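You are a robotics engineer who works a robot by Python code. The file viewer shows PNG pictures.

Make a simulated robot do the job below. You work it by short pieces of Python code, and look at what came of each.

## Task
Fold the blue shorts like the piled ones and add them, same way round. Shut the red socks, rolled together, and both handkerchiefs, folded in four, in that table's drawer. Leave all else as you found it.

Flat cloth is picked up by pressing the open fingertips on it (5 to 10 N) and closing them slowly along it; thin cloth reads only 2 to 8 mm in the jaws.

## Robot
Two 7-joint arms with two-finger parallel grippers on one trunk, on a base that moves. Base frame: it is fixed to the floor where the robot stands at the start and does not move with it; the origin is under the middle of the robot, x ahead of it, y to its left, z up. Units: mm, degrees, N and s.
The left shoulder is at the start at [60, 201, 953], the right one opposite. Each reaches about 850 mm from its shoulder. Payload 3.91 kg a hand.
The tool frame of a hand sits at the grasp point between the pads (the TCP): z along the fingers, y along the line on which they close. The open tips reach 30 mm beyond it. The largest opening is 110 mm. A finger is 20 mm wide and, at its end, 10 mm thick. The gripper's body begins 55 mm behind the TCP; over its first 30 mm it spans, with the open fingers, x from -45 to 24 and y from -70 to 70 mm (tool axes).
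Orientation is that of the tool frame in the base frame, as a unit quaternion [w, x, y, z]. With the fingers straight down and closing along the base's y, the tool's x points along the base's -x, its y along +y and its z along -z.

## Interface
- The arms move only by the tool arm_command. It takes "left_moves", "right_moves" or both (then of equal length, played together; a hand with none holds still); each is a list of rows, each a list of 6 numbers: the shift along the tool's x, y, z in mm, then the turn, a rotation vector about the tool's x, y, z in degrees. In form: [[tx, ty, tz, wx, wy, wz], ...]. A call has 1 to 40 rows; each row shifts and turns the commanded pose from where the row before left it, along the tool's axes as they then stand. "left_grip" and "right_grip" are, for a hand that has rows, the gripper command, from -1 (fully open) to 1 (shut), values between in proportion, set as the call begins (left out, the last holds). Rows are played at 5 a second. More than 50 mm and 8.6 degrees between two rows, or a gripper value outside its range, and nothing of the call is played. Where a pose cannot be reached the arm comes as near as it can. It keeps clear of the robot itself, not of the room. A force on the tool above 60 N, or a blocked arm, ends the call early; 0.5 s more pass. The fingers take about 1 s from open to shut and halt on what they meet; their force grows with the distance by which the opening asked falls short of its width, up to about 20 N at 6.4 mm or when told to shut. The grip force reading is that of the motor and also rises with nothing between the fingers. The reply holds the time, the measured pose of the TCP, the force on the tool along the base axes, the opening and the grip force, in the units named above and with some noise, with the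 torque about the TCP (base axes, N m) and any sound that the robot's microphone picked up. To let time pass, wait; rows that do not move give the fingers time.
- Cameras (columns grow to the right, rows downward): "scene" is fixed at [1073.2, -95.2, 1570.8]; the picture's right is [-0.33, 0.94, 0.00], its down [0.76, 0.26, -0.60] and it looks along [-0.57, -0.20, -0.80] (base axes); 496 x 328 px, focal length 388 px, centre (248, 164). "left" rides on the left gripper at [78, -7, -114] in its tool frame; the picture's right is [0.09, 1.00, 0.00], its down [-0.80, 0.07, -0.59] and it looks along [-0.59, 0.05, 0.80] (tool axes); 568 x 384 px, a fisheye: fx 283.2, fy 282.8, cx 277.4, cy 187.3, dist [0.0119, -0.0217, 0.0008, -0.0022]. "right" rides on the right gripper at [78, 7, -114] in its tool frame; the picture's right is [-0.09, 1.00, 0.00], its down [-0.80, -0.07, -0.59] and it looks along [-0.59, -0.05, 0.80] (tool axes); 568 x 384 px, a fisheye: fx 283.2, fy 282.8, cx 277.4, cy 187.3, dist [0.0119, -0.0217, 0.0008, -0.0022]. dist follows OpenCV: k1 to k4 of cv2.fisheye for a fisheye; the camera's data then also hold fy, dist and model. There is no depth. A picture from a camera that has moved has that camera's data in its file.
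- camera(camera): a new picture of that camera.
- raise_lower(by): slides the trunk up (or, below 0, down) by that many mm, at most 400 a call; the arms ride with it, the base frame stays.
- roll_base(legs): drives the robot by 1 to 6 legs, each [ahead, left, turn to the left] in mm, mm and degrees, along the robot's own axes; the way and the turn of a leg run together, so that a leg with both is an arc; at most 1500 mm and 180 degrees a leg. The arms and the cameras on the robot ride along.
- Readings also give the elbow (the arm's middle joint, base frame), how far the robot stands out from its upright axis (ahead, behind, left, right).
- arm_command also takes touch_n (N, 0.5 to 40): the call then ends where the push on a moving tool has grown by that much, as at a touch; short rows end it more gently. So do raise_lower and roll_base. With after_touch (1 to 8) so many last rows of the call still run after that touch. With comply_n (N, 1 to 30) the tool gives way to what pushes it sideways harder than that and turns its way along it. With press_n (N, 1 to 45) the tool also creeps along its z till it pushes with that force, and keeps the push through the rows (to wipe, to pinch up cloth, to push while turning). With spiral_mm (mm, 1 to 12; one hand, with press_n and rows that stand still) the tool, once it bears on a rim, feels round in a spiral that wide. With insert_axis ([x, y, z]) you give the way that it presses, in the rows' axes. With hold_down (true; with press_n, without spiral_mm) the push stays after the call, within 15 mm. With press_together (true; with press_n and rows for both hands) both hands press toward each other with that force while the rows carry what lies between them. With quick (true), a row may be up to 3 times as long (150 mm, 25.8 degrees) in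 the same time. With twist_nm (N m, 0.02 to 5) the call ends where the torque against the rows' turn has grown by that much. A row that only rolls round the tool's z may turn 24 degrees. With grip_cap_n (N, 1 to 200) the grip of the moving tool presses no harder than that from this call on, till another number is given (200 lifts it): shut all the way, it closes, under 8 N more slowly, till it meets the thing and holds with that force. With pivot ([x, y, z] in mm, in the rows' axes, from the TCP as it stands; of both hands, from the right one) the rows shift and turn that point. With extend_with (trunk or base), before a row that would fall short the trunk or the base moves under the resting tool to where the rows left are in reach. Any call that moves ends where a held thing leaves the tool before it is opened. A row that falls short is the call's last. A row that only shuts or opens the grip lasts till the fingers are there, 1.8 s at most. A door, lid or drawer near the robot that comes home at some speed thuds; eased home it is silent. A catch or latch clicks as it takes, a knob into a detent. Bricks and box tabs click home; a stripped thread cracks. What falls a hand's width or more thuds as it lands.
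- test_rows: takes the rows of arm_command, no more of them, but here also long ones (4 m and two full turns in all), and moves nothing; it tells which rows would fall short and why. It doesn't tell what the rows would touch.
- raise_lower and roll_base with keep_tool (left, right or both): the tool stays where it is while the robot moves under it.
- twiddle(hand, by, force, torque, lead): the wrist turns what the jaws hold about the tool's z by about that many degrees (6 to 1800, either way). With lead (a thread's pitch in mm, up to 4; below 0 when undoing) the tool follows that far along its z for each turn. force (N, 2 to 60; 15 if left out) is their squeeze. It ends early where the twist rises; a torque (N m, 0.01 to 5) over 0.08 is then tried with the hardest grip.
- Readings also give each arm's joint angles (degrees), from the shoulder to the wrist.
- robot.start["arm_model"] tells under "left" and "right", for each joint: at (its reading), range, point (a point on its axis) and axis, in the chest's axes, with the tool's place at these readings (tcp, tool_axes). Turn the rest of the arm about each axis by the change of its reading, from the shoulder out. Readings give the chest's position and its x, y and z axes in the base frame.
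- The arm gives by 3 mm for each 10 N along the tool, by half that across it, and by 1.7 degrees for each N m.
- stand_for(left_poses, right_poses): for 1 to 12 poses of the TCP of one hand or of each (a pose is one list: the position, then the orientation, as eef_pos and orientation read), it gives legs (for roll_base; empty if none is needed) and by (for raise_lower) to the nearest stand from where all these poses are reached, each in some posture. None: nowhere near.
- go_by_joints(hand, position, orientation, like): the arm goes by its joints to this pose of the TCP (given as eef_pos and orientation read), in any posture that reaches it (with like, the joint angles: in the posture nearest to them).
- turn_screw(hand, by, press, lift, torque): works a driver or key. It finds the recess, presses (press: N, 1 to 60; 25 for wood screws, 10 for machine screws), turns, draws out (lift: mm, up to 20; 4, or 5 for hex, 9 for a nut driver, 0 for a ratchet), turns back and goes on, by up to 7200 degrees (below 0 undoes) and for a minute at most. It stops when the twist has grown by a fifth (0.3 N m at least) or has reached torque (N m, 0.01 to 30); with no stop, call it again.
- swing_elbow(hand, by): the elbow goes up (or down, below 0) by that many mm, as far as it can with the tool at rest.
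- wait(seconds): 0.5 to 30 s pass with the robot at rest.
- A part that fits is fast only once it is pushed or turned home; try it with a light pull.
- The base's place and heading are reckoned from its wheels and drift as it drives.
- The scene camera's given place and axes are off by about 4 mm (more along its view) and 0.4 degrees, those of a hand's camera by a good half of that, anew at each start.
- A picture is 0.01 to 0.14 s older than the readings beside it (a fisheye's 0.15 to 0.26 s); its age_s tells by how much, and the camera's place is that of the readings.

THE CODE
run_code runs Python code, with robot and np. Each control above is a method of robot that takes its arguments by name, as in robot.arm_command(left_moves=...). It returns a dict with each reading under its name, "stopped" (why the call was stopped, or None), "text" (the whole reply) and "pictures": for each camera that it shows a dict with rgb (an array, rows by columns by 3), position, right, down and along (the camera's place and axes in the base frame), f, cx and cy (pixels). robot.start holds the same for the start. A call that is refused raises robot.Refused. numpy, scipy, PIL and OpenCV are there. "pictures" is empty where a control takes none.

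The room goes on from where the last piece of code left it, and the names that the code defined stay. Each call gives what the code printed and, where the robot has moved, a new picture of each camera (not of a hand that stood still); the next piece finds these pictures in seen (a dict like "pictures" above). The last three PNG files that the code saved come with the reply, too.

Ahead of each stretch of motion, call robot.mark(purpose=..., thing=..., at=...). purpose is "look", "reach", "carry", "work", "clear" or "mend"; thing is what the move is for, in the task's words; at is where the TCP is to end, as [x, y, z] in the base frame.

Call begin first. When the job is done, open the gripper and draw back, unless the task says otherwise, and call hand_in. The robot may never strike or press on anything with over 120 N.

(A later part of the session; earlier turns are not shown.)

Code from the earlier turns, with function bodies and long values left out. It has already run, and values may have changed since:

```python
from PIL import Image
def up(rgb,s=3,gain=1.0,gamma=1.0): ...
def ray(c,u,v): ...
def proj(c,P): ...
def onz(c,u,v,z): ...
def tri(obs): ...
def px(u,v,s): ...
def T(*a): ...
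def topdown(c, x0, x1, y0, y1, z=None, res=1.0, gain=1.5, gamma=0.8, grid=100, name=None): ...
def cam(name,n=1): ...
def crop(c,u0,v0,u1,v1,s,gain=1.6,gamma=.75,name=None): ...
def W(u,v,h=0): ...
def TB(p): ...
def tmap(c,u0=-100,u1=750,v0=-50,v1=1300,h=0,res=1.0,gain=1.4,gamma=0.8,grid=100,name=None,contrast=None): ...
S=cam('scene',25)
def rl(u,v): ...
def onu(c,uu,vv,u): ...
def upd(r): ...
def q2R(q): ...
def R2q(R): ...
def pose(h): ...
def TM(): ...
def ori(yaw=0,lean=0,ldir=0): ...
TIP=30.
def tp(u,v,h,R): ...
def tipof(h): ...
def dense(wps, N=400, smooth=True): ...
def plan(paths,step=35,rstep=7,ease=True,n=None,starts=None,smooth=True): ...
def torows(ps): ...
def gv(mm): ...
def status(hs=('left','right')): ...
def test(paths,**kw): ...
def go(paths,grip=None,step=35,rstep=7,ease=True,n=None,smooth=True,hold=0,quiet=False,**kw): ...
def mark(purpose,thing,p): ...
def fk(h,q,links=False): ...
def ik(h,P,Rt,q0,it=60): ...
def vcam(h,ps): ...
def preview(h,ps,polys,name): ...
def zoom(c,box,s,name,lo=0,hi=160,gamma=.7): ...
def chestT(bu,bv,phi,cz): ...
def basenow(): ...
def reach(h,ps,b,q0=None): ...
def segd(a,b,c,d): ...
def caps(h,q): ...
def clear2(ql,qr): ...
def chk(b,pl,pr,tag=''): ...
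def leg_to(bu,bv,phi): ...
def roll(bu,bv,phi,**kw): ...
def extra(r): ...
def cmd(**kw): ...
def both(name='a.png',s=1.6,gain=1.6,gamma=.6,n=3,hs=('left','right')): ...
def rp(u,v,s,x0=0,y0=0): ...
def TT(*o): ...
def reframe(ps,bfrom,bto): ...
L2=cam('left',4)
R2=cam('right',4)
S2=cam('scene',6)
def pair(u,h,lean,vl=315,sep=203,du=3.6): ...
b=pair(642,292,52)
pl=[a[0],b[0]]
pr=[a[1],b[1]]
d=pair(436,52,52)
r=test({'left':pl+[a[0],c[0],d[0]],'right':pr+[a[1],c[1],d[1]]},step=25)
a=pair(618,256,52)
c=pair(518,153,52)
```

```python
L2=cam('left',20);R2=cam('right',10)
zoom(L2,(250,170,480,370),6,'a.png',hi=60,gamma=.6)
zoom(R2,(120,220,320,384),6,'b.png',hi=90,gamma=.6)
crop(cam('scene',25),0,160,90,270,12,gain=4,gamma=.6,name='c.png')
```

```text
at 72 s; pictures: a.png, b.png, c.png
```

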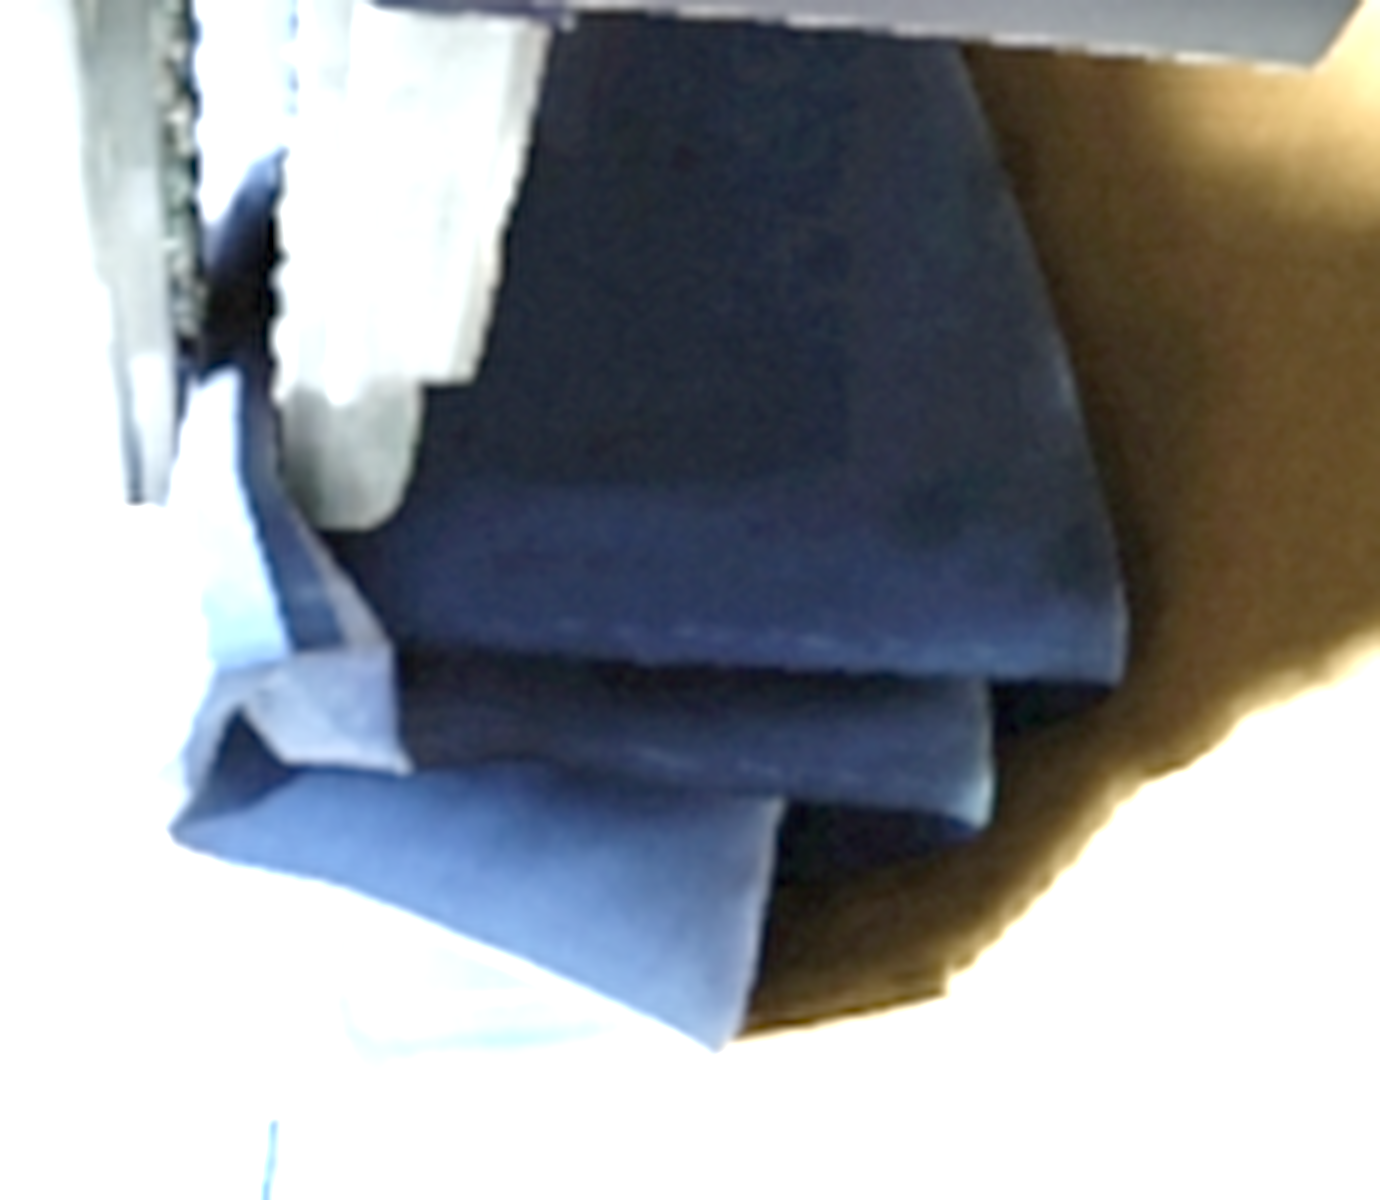

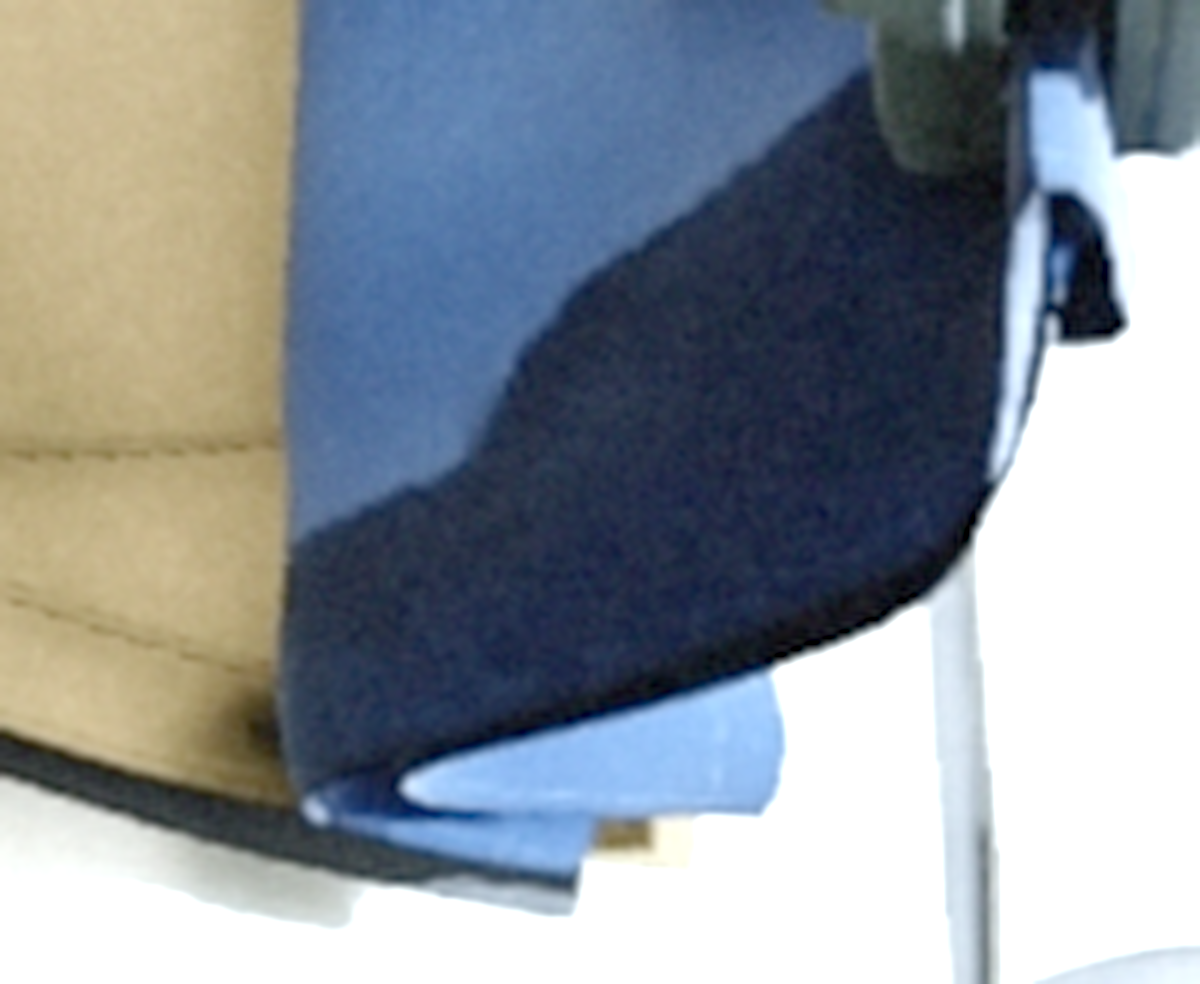

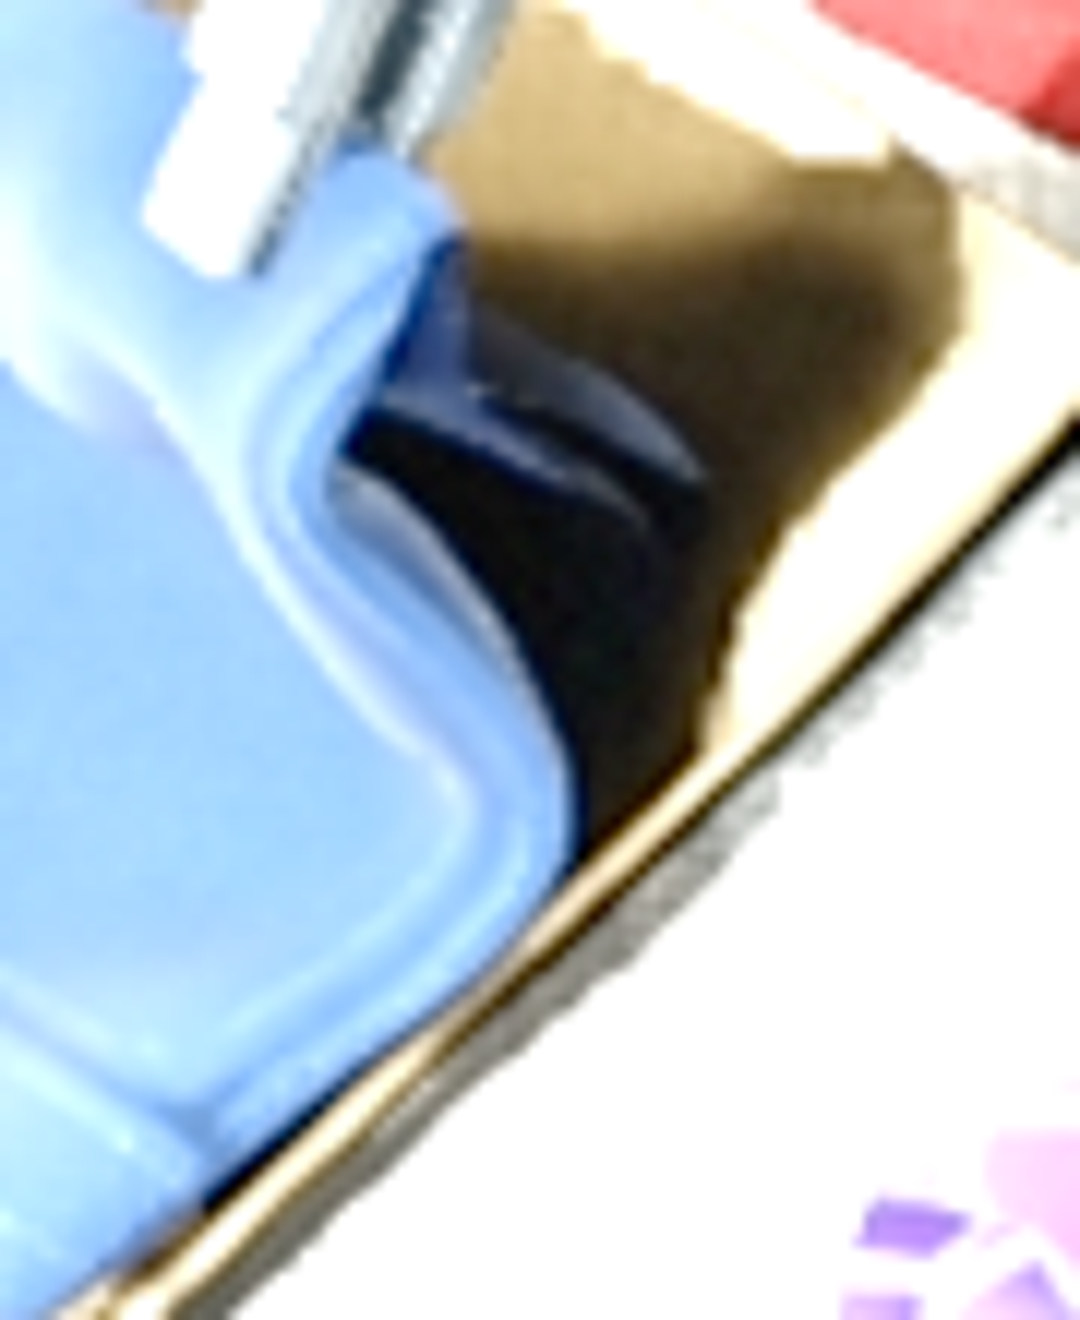

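```python
c=pair(470,100,52,vl=317);d=pair(433,53,52,vl=318)
go({'left':[c[0],d[0]],'right':[c[1],d[1]]},step=15)
both(n=2)
S2=cam('scene',6)
crop(S2,0,100,150,328,5,gain=2.2,gamma=.7,name='b.png')
```

```text
left tip [433.  318.1  54.3] F [-0.1, -1.0, 1.6] gap 7.3 grip 14.0 q [ -35.   75.   -7.   95. -129.   43.   62.]
  right tip [436.5 115.5  52.6] F [-0.1, 1.1, 1.4] gap 7.5 grip 13.4 q [-24.  73. -49. 112. -16. -50. -56.]
  t 74.1 base [196.3, -416.2, -15.5] chest z 1132.9
at 74 s; pictures: scene, right, left, a.png, b.png
```

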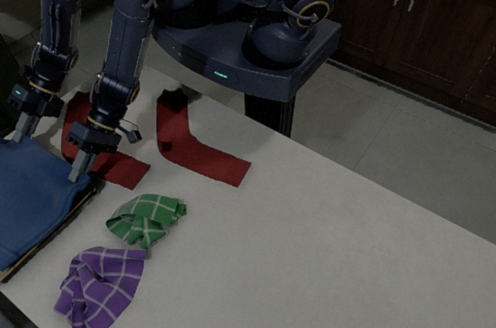

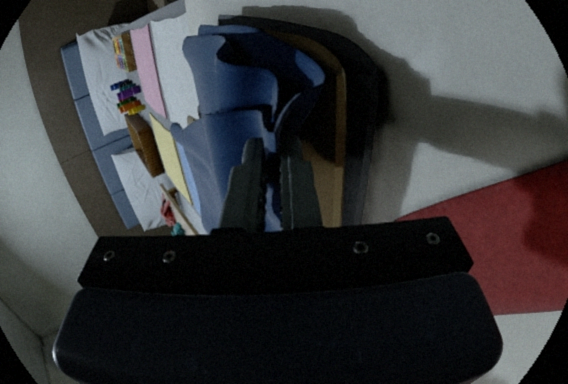

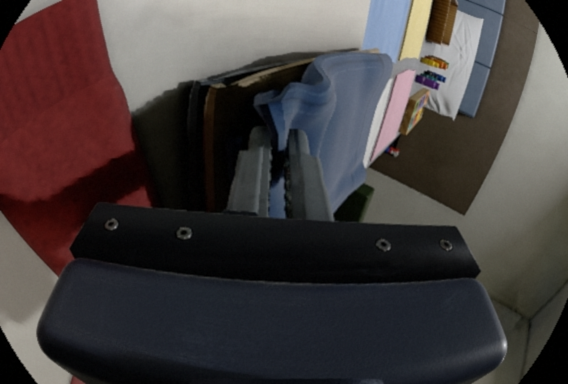

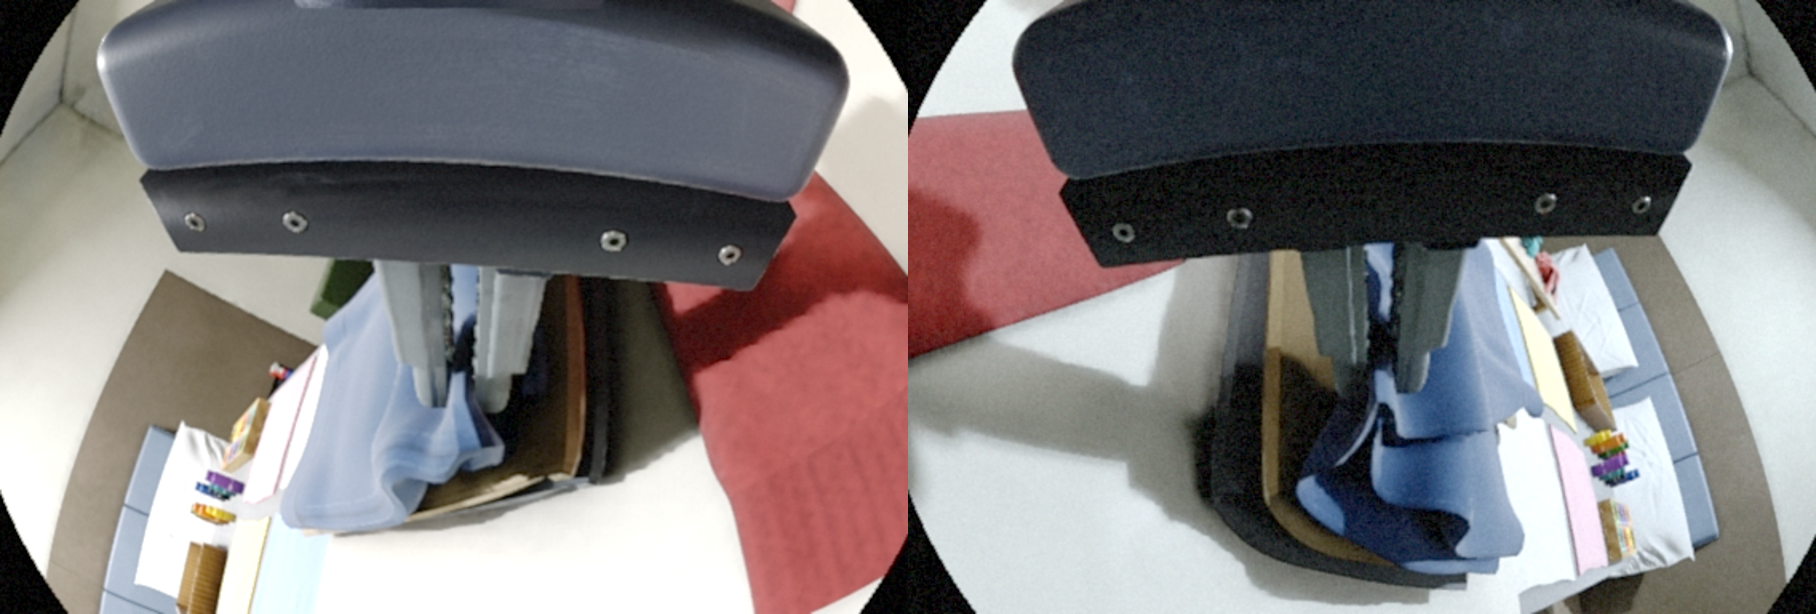

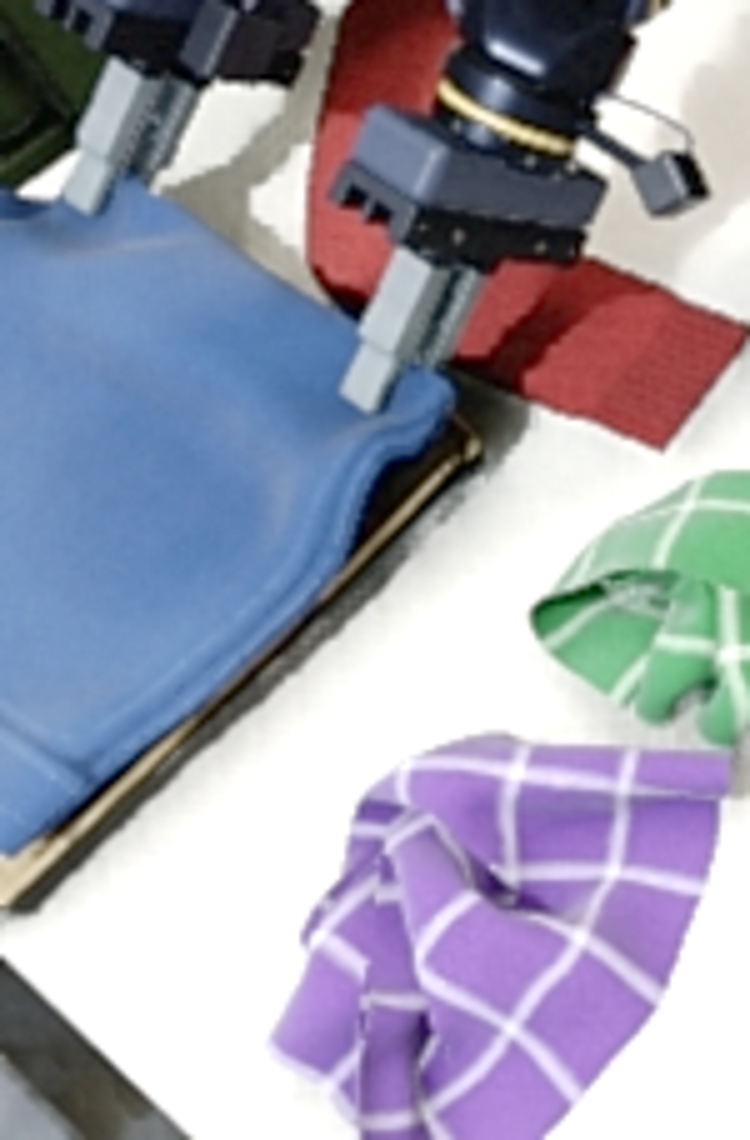

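```python
d=pair(411,52,52,vl=319)
go({'left':[d[0]],'right':[d[1]]},step=10)
both(n=2)
S2=cam('scene',6)
crop(S2,0,100,150,328,5,gain=2.2,gamma=.7,name='b.png')
```

```text
left tip [411.3 318.6  52. ] F [0.5, -1.7, 0.6] gap 7.0 grip 14.4 q [ -36.   74.   -6.   99. -130.   46.   65.]
  right tip [414.8 115.9  52. ] F [0.0, 0.4, 0.7] gap 7.5 grip 13.0 q [-25.  73. -49. 116. -15. -53. -58.]
  t 75.4 base [196.3, -416.2, -15.5] chest z 1132.9
at 75 s; pictures: scene, right, left, a.png, b.png
```

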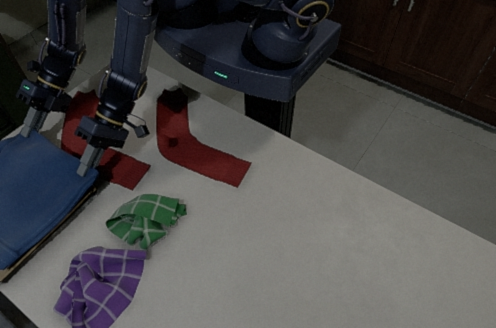

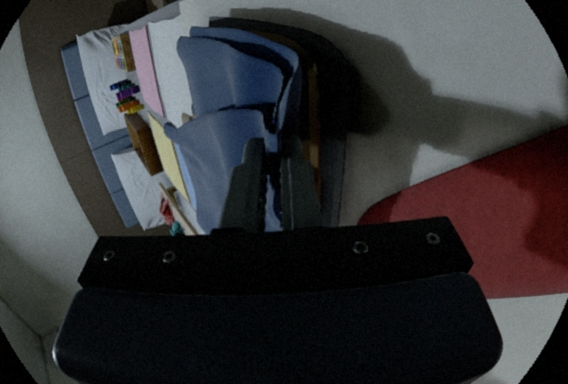

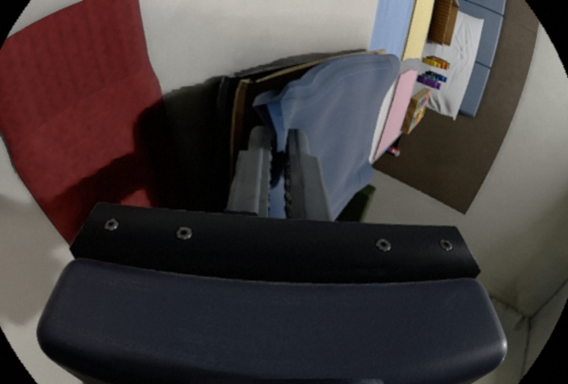

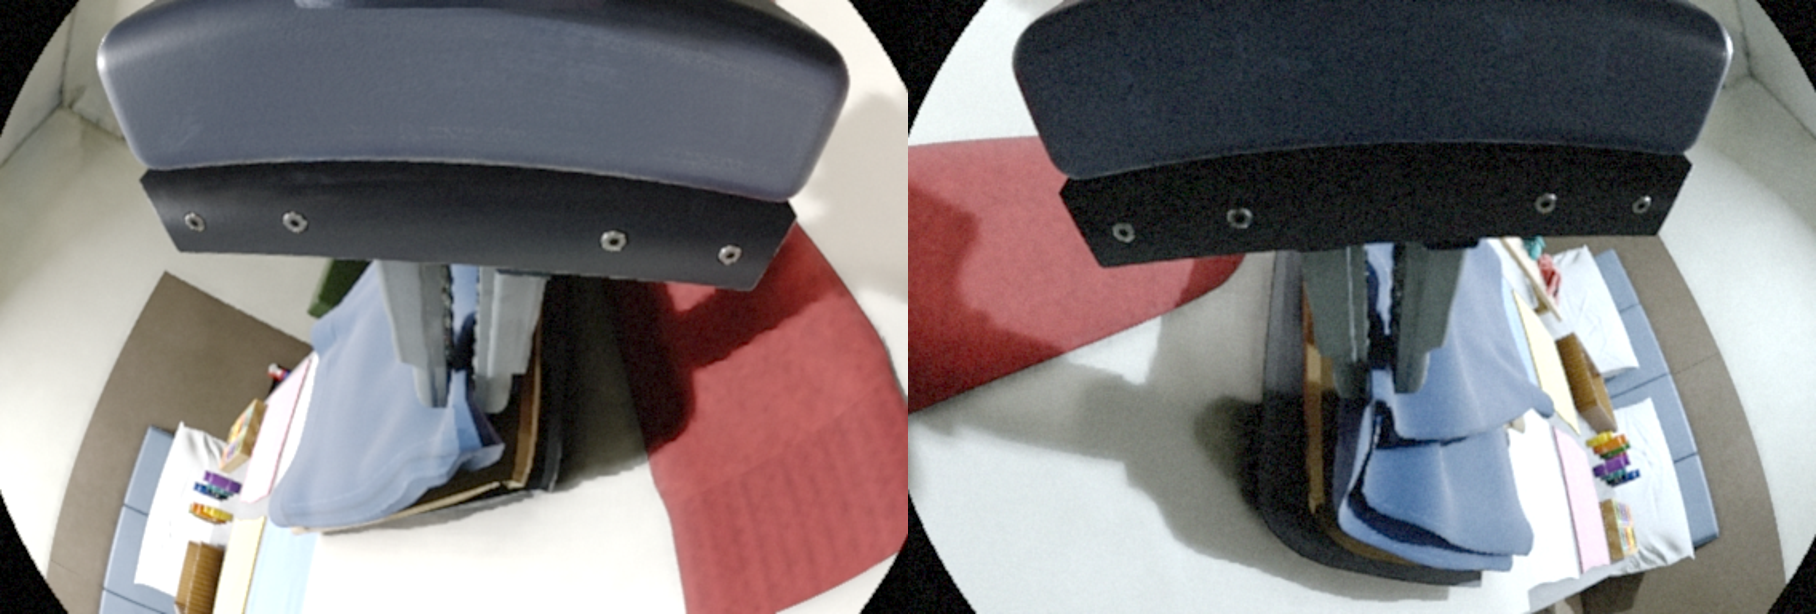

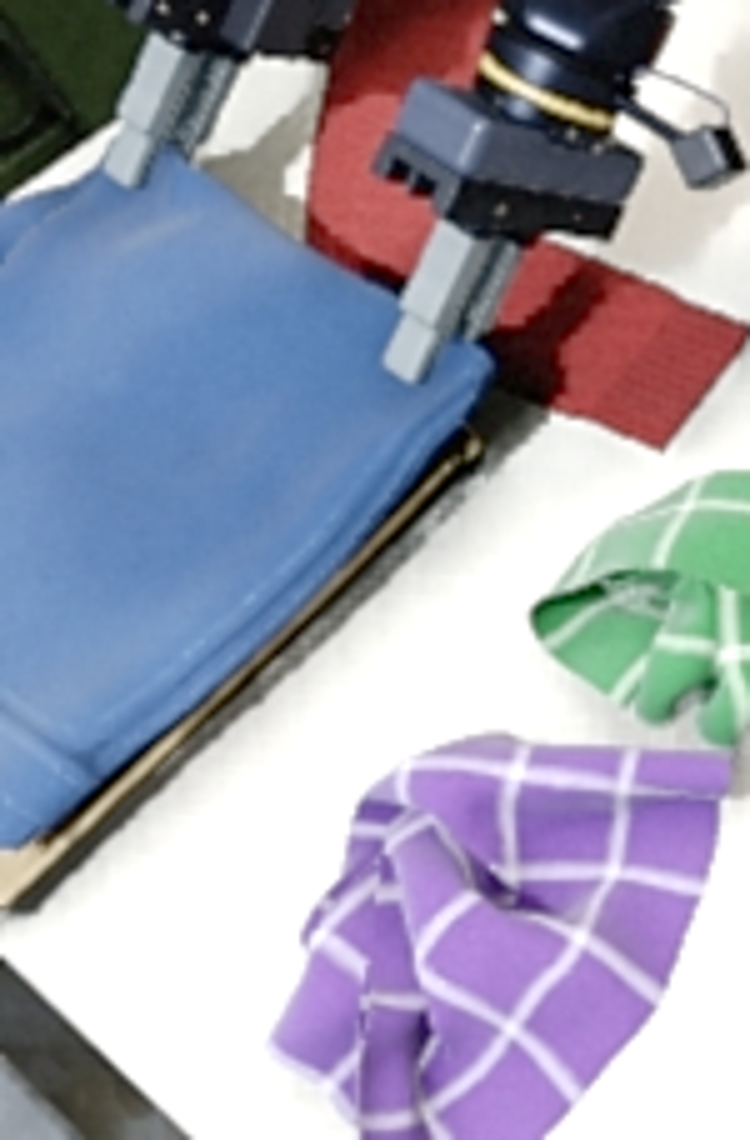

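```python
d=pair(409,55,52,vl=319);e=pair(375,66,52,vl=319);f=pair(345,100,45,vl=319)
mark('clear','blue shorts',f[0][0])
go({'left':[d[0]],'right':[d[1]]},grip={'left':30,'right':30},n=1,hold=2,quiet=True)
go({'left':[e[0],f[0]],'right':[e[1],f[1]]},step=18)
both(n=3)
S2=cam('scene',6)
crop(S2,0,100,150,328,5,gain=2.2,gamma=.7,name='b.png')
```

```text
left tip [345.1 319.1  99.5] F [-0.1, -0.2, -0.3] gap 30.2 grip 0.1 q [ -41.   62.   -4.  111. -118.   42.   58.]
  right tip [348.3 116.1 100.3] F [-0.2, -0.2, 0.8] gap 30.4 grip 0.1 q [-31.  60. -54. 129. -27. -48. -56.]
  t 78.5 base [196.3, -416.2, -15.5] chest z 1132.6
at 78 s; pictures: scene, right, left, a.png, b.png
```

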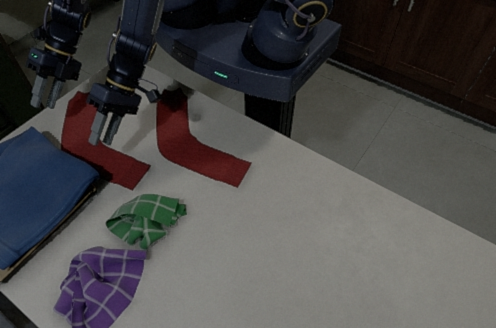

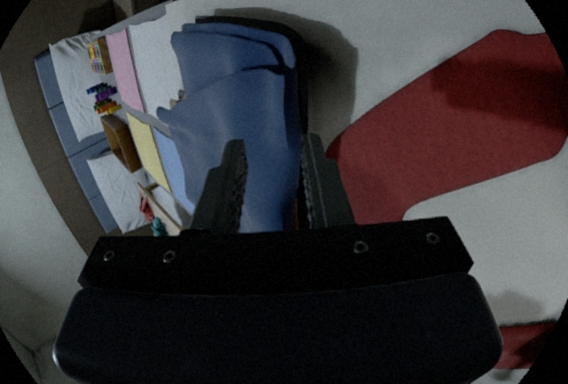

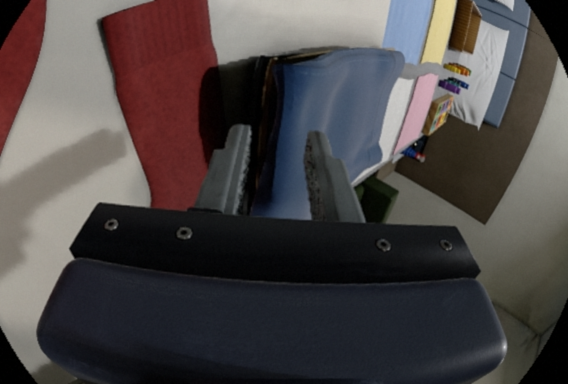

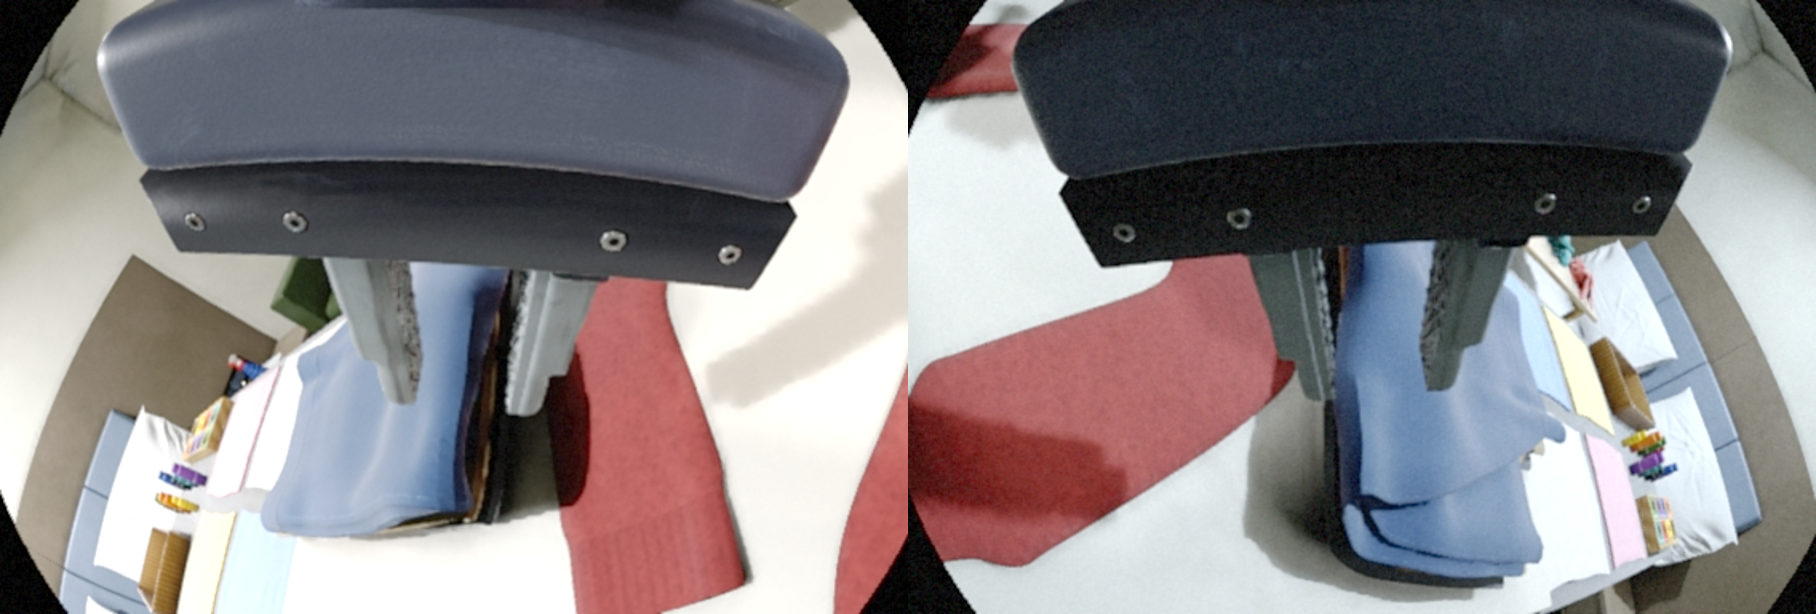

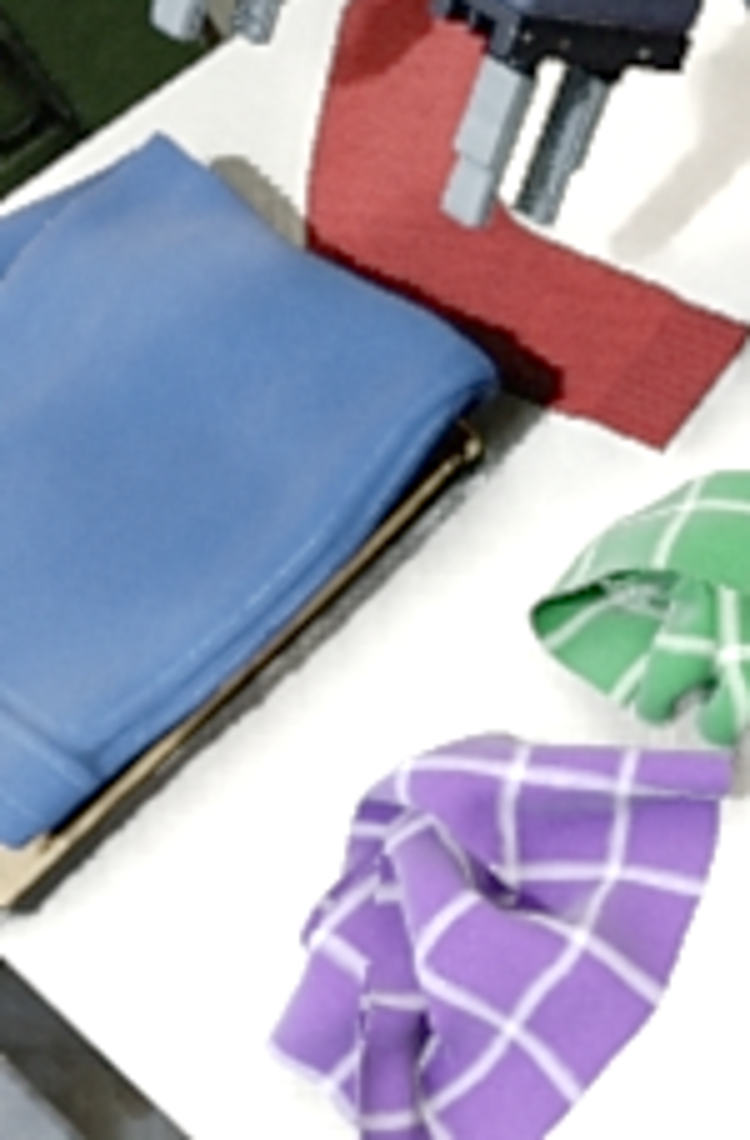

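```python
L2=cam('left',5);R2=cam('right',5);S2=cam('scene',10)
a=tmap(L2,-30,450,-20,650,h=1,res=.9,grid=50,gain=1.4);b=tmap(R2,-30,450,-20,650,h=1,res=.9,grid=50,gain=1.4)
Image.fromarray(np.hstack([a,b])).save('a.png')
tmap(S,-30,450,-20,650,h=1,res=.55,grid=50,gain=1.4,name='b.png')
tmap(S2,330,720,0,400,h=48,res=.45,grid=50,gain=1.8,name='c.png')
```

```text
at 78 s; pictures: a.png, b.png, c.png
```

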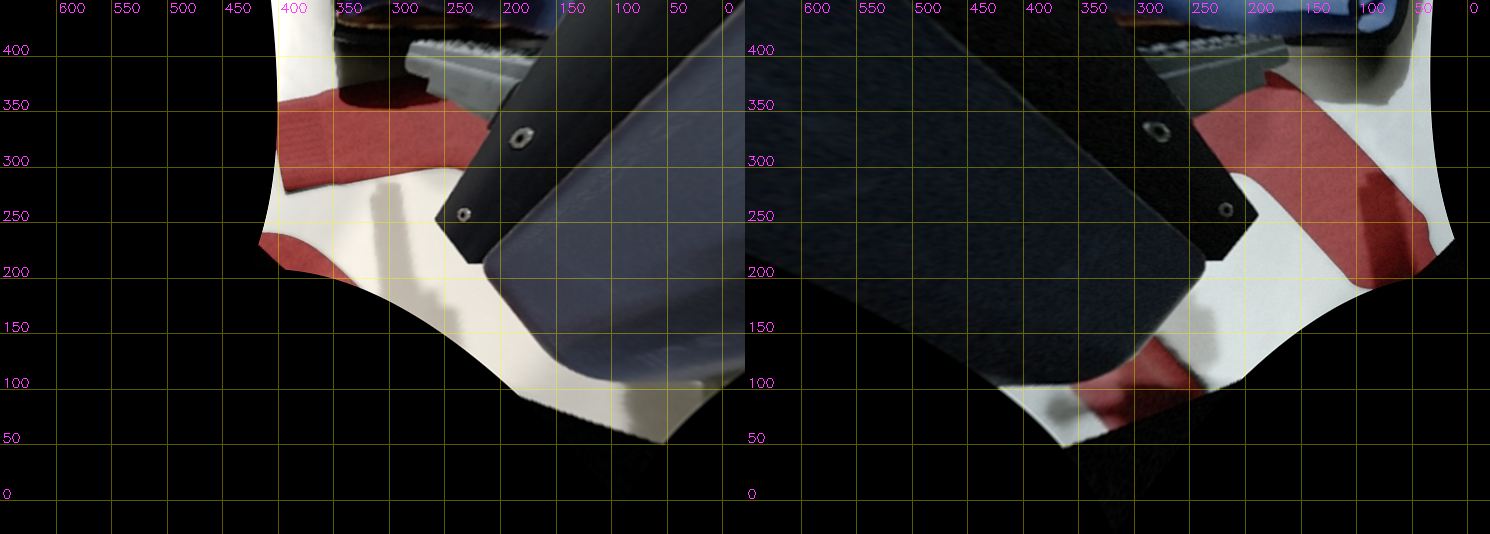

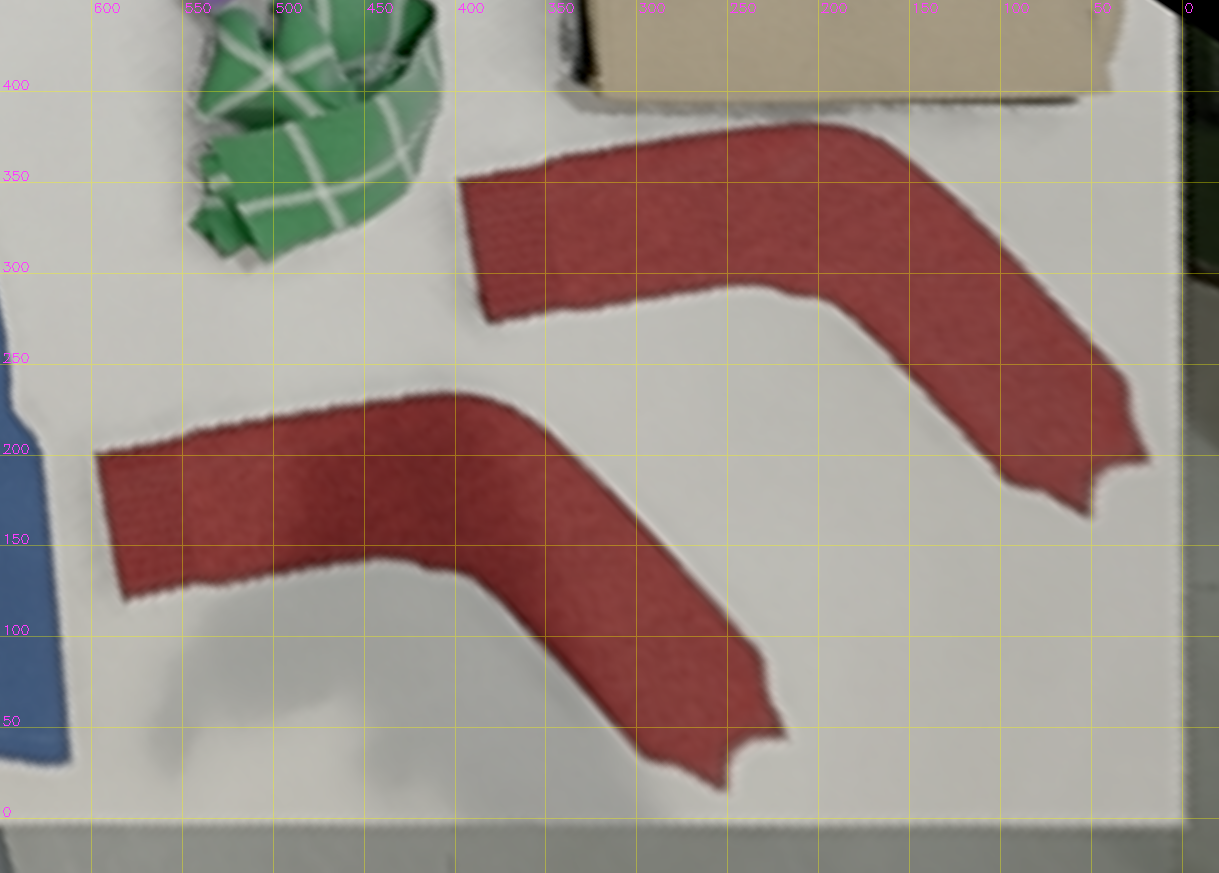

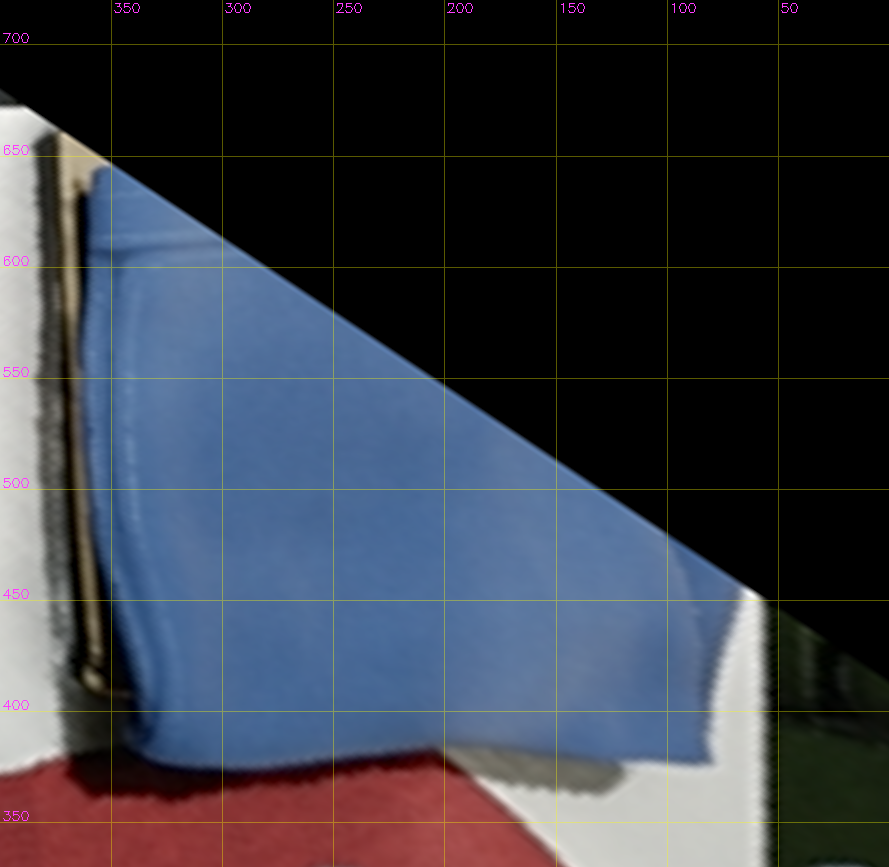

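```python
from scipy.optimize import least_squares
def fkw(h,q,b=None):
    c,Rc=chestT(*(b or basenow()));P,R=fk(h,q);return c+Rc@P,Rc@R
def solve_wind(b,tip,pitch=0,j5=160,j7=168,q0=(20,80,-80,100)):
    def f(x):
        P,R=fkw('left',[*x,j5,0,j7],b);t=TB(P+R[:,2]*TIP)
        return np.r_[(t-tip),(R[2,2]-np.sin(np.radians(pitch)))*300]
    s=least_squares(f,q0);q=[*s.x,j5,0,j7];P,R=fkw('left',q,b);Rt=TM().T@R
    return np.array(q),s.cost,np.degrees(np.arctan2(Rt[1,2],Rt[0,2])),np.degrees(np.arctan2(Rt[2,1],Rt[2,0]))
BS=(-280,380,0,1133)
for tip in [(237,266,400),(260,300,400),(237,266,330),(280,280,430),(200,280,400)]:
    q,c,az,rollv=solve_wind(BS,np.array(tip))
    P,R,pts,ax=fk('left',q,True);Rt=TM().T@fkw('left',q,BS)[1]
    print(tip,q.round(),round(c,2),'az',round(az),'x.up',Rt[2,0].round(2),'y.up',Rt[2,1].round(2),'elbow',pts[3].round())
P,R,pts,ax=fk('left',[0,80,-80,100,30,0,50],True);print(ax[4]@ax[6],np.cross(pts[6]-pts[4],ax[4]),np.cross(P-pts[4],ax[4]))
```

```text
(237, 266, 400) [-105.   99.  -88.  106.  160.    0.  168.] 0.0 az 0 x.up 0.36 y.up 0.93 elbow [ -30. -119.   61.]
(260, 300, 400) [-101.   99.  -89.  105.  160.    0.  168.] 0.0 az 5 x.up 0.36 y.up 0.93 elbow [  -5. -124.   61.]
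(237, 266, 330) [-106.  111.  -84.  106.  160.    0.  168.] 0.0 az 1 x.up 0.55 y.up 0.83 elbow [ -30. -124.   -9.]
(280, 280, 430) [-98.  94. -90. 100. 160.   0. 168.] 0.0 az 2 x.up 0.28 y.up 0.96 elbow [  13. -120.   91.]
(200, 280, 400) [-112.   98.  -87.  112.  160.    0.  168.] 0.0 az 1 x.up 0.35 y.up 0.94 elbow [ -67. -106.   61.]
1.000044700267007 [0.01979837 0.03083944 0.04465417] [0.03459693 0.00796565 0.00356012]
at 78 s; pictures: none, as the robot has not moved
```

```python
for tip in [(237,266,400),(260,300,400),(237,266,330),(280,280,430),(200,280,400),(237,266,460)]:
    q,c,az,rollv=solve_wind(BS,np.array(tip),q0=(40,60,90,100))
    P,R,pts,ax=fk('left',q,True);Rt=TM().T@fkw('left',q,BS)[1]
    print(tip,q.round(),round(c,2),'az',round(az),'x.up',Rt[2,0].round(2),'y.up',Rt[2,1].round(2),'elbow',pts[3].round())
```

```text
(237, 266, 400) [ 31.  68.  76. 106. 160.   0. 168.] 0.0 az -70 x.up -0.68 y.up -0.73 elbow [327. 399.  61.]
(260, 300, 400) [ 36.  67.  76. 105. 160.   0. 168.] 0.0 az -65 x.up -0.68 y.up -0.73 elbow [312. 417.  61.]
(237, 266, 330) [ 35.  80.  73. 106. 160.   0. 168.] 0.0 az -70 x.up -0.51 y.up -0.86 elbow [332. 401.  -9.]
(280, 280, 430) [ 29.  64.  75. 100. 160.   0. 168.] 0.0 az -64 x.up -0.74 y.up -0.67 elbow [322. 393.  91.]
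(200, 280, 400) [ 36.  67.  78. 112. 160.   0. 168.] 0.0 az -72 x.up -0.68 y.up -0.73 elbow [310. 420.  61.]
(237, 266, 460) [ 29.  58.  77. 104. 160.   0. 168.] 0.0 az -68 x.up -0.8 y.up -0.59 elbow [310. 392. 121.]
at 78 s; pictures: none, as the robot has not moved
```

```python
mark('reach','red socks',W(227,80,34))
roll(-280,380,0)
RC=ori(8.6,6,8.6);RT=ori(133)
pl=[tp(324,360,55,RC)];pr=[tp(227,80,55,RT)]
r=test({'left':pl,'right':pr},step=40,rstep=8)
if 'every row' in r['text']:
    go({'left':pl,'right':pr},grip={'left':44,'right':44},step=40,rstep=8)
    L2=cam('left',5);R2=cam('right',5)
    a=tmap(L2,220,520,180,520,h=2,res=.5,grid=50,gain=1.5);b=tmap(R2,50,350,-40,300,h=2,res=.5,grid=50,gain=1.5)
    Image.fromarray(np.hstack([a,b])).save('a.png');both('b.png')
```

```text
leg [-130.5   18.2   -0.6]
base [-2.7730e+02  3.7920e+02 -2.0000e-01  1.1327e+03]
every row is in reach
  left tip [323.9 359.4  54.9] F [-0.3, 0.5, 0.0] gap 44.2 grip 0.0 q [-14.  75.  14.  59. -44.  56.  54.]
  right tip [226.8  80.1  54.6] F [0.1, 0.2, 0.1] gap 44.5 grip 0.2 q [ -23.   68.  -62.   90. -130.  -48.    0.]
  t 83.6 base [78.0, -364.6, -16.4] chest z 1132.6
at 84 s; pictures: scene, right, left, a.png, b.png
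```

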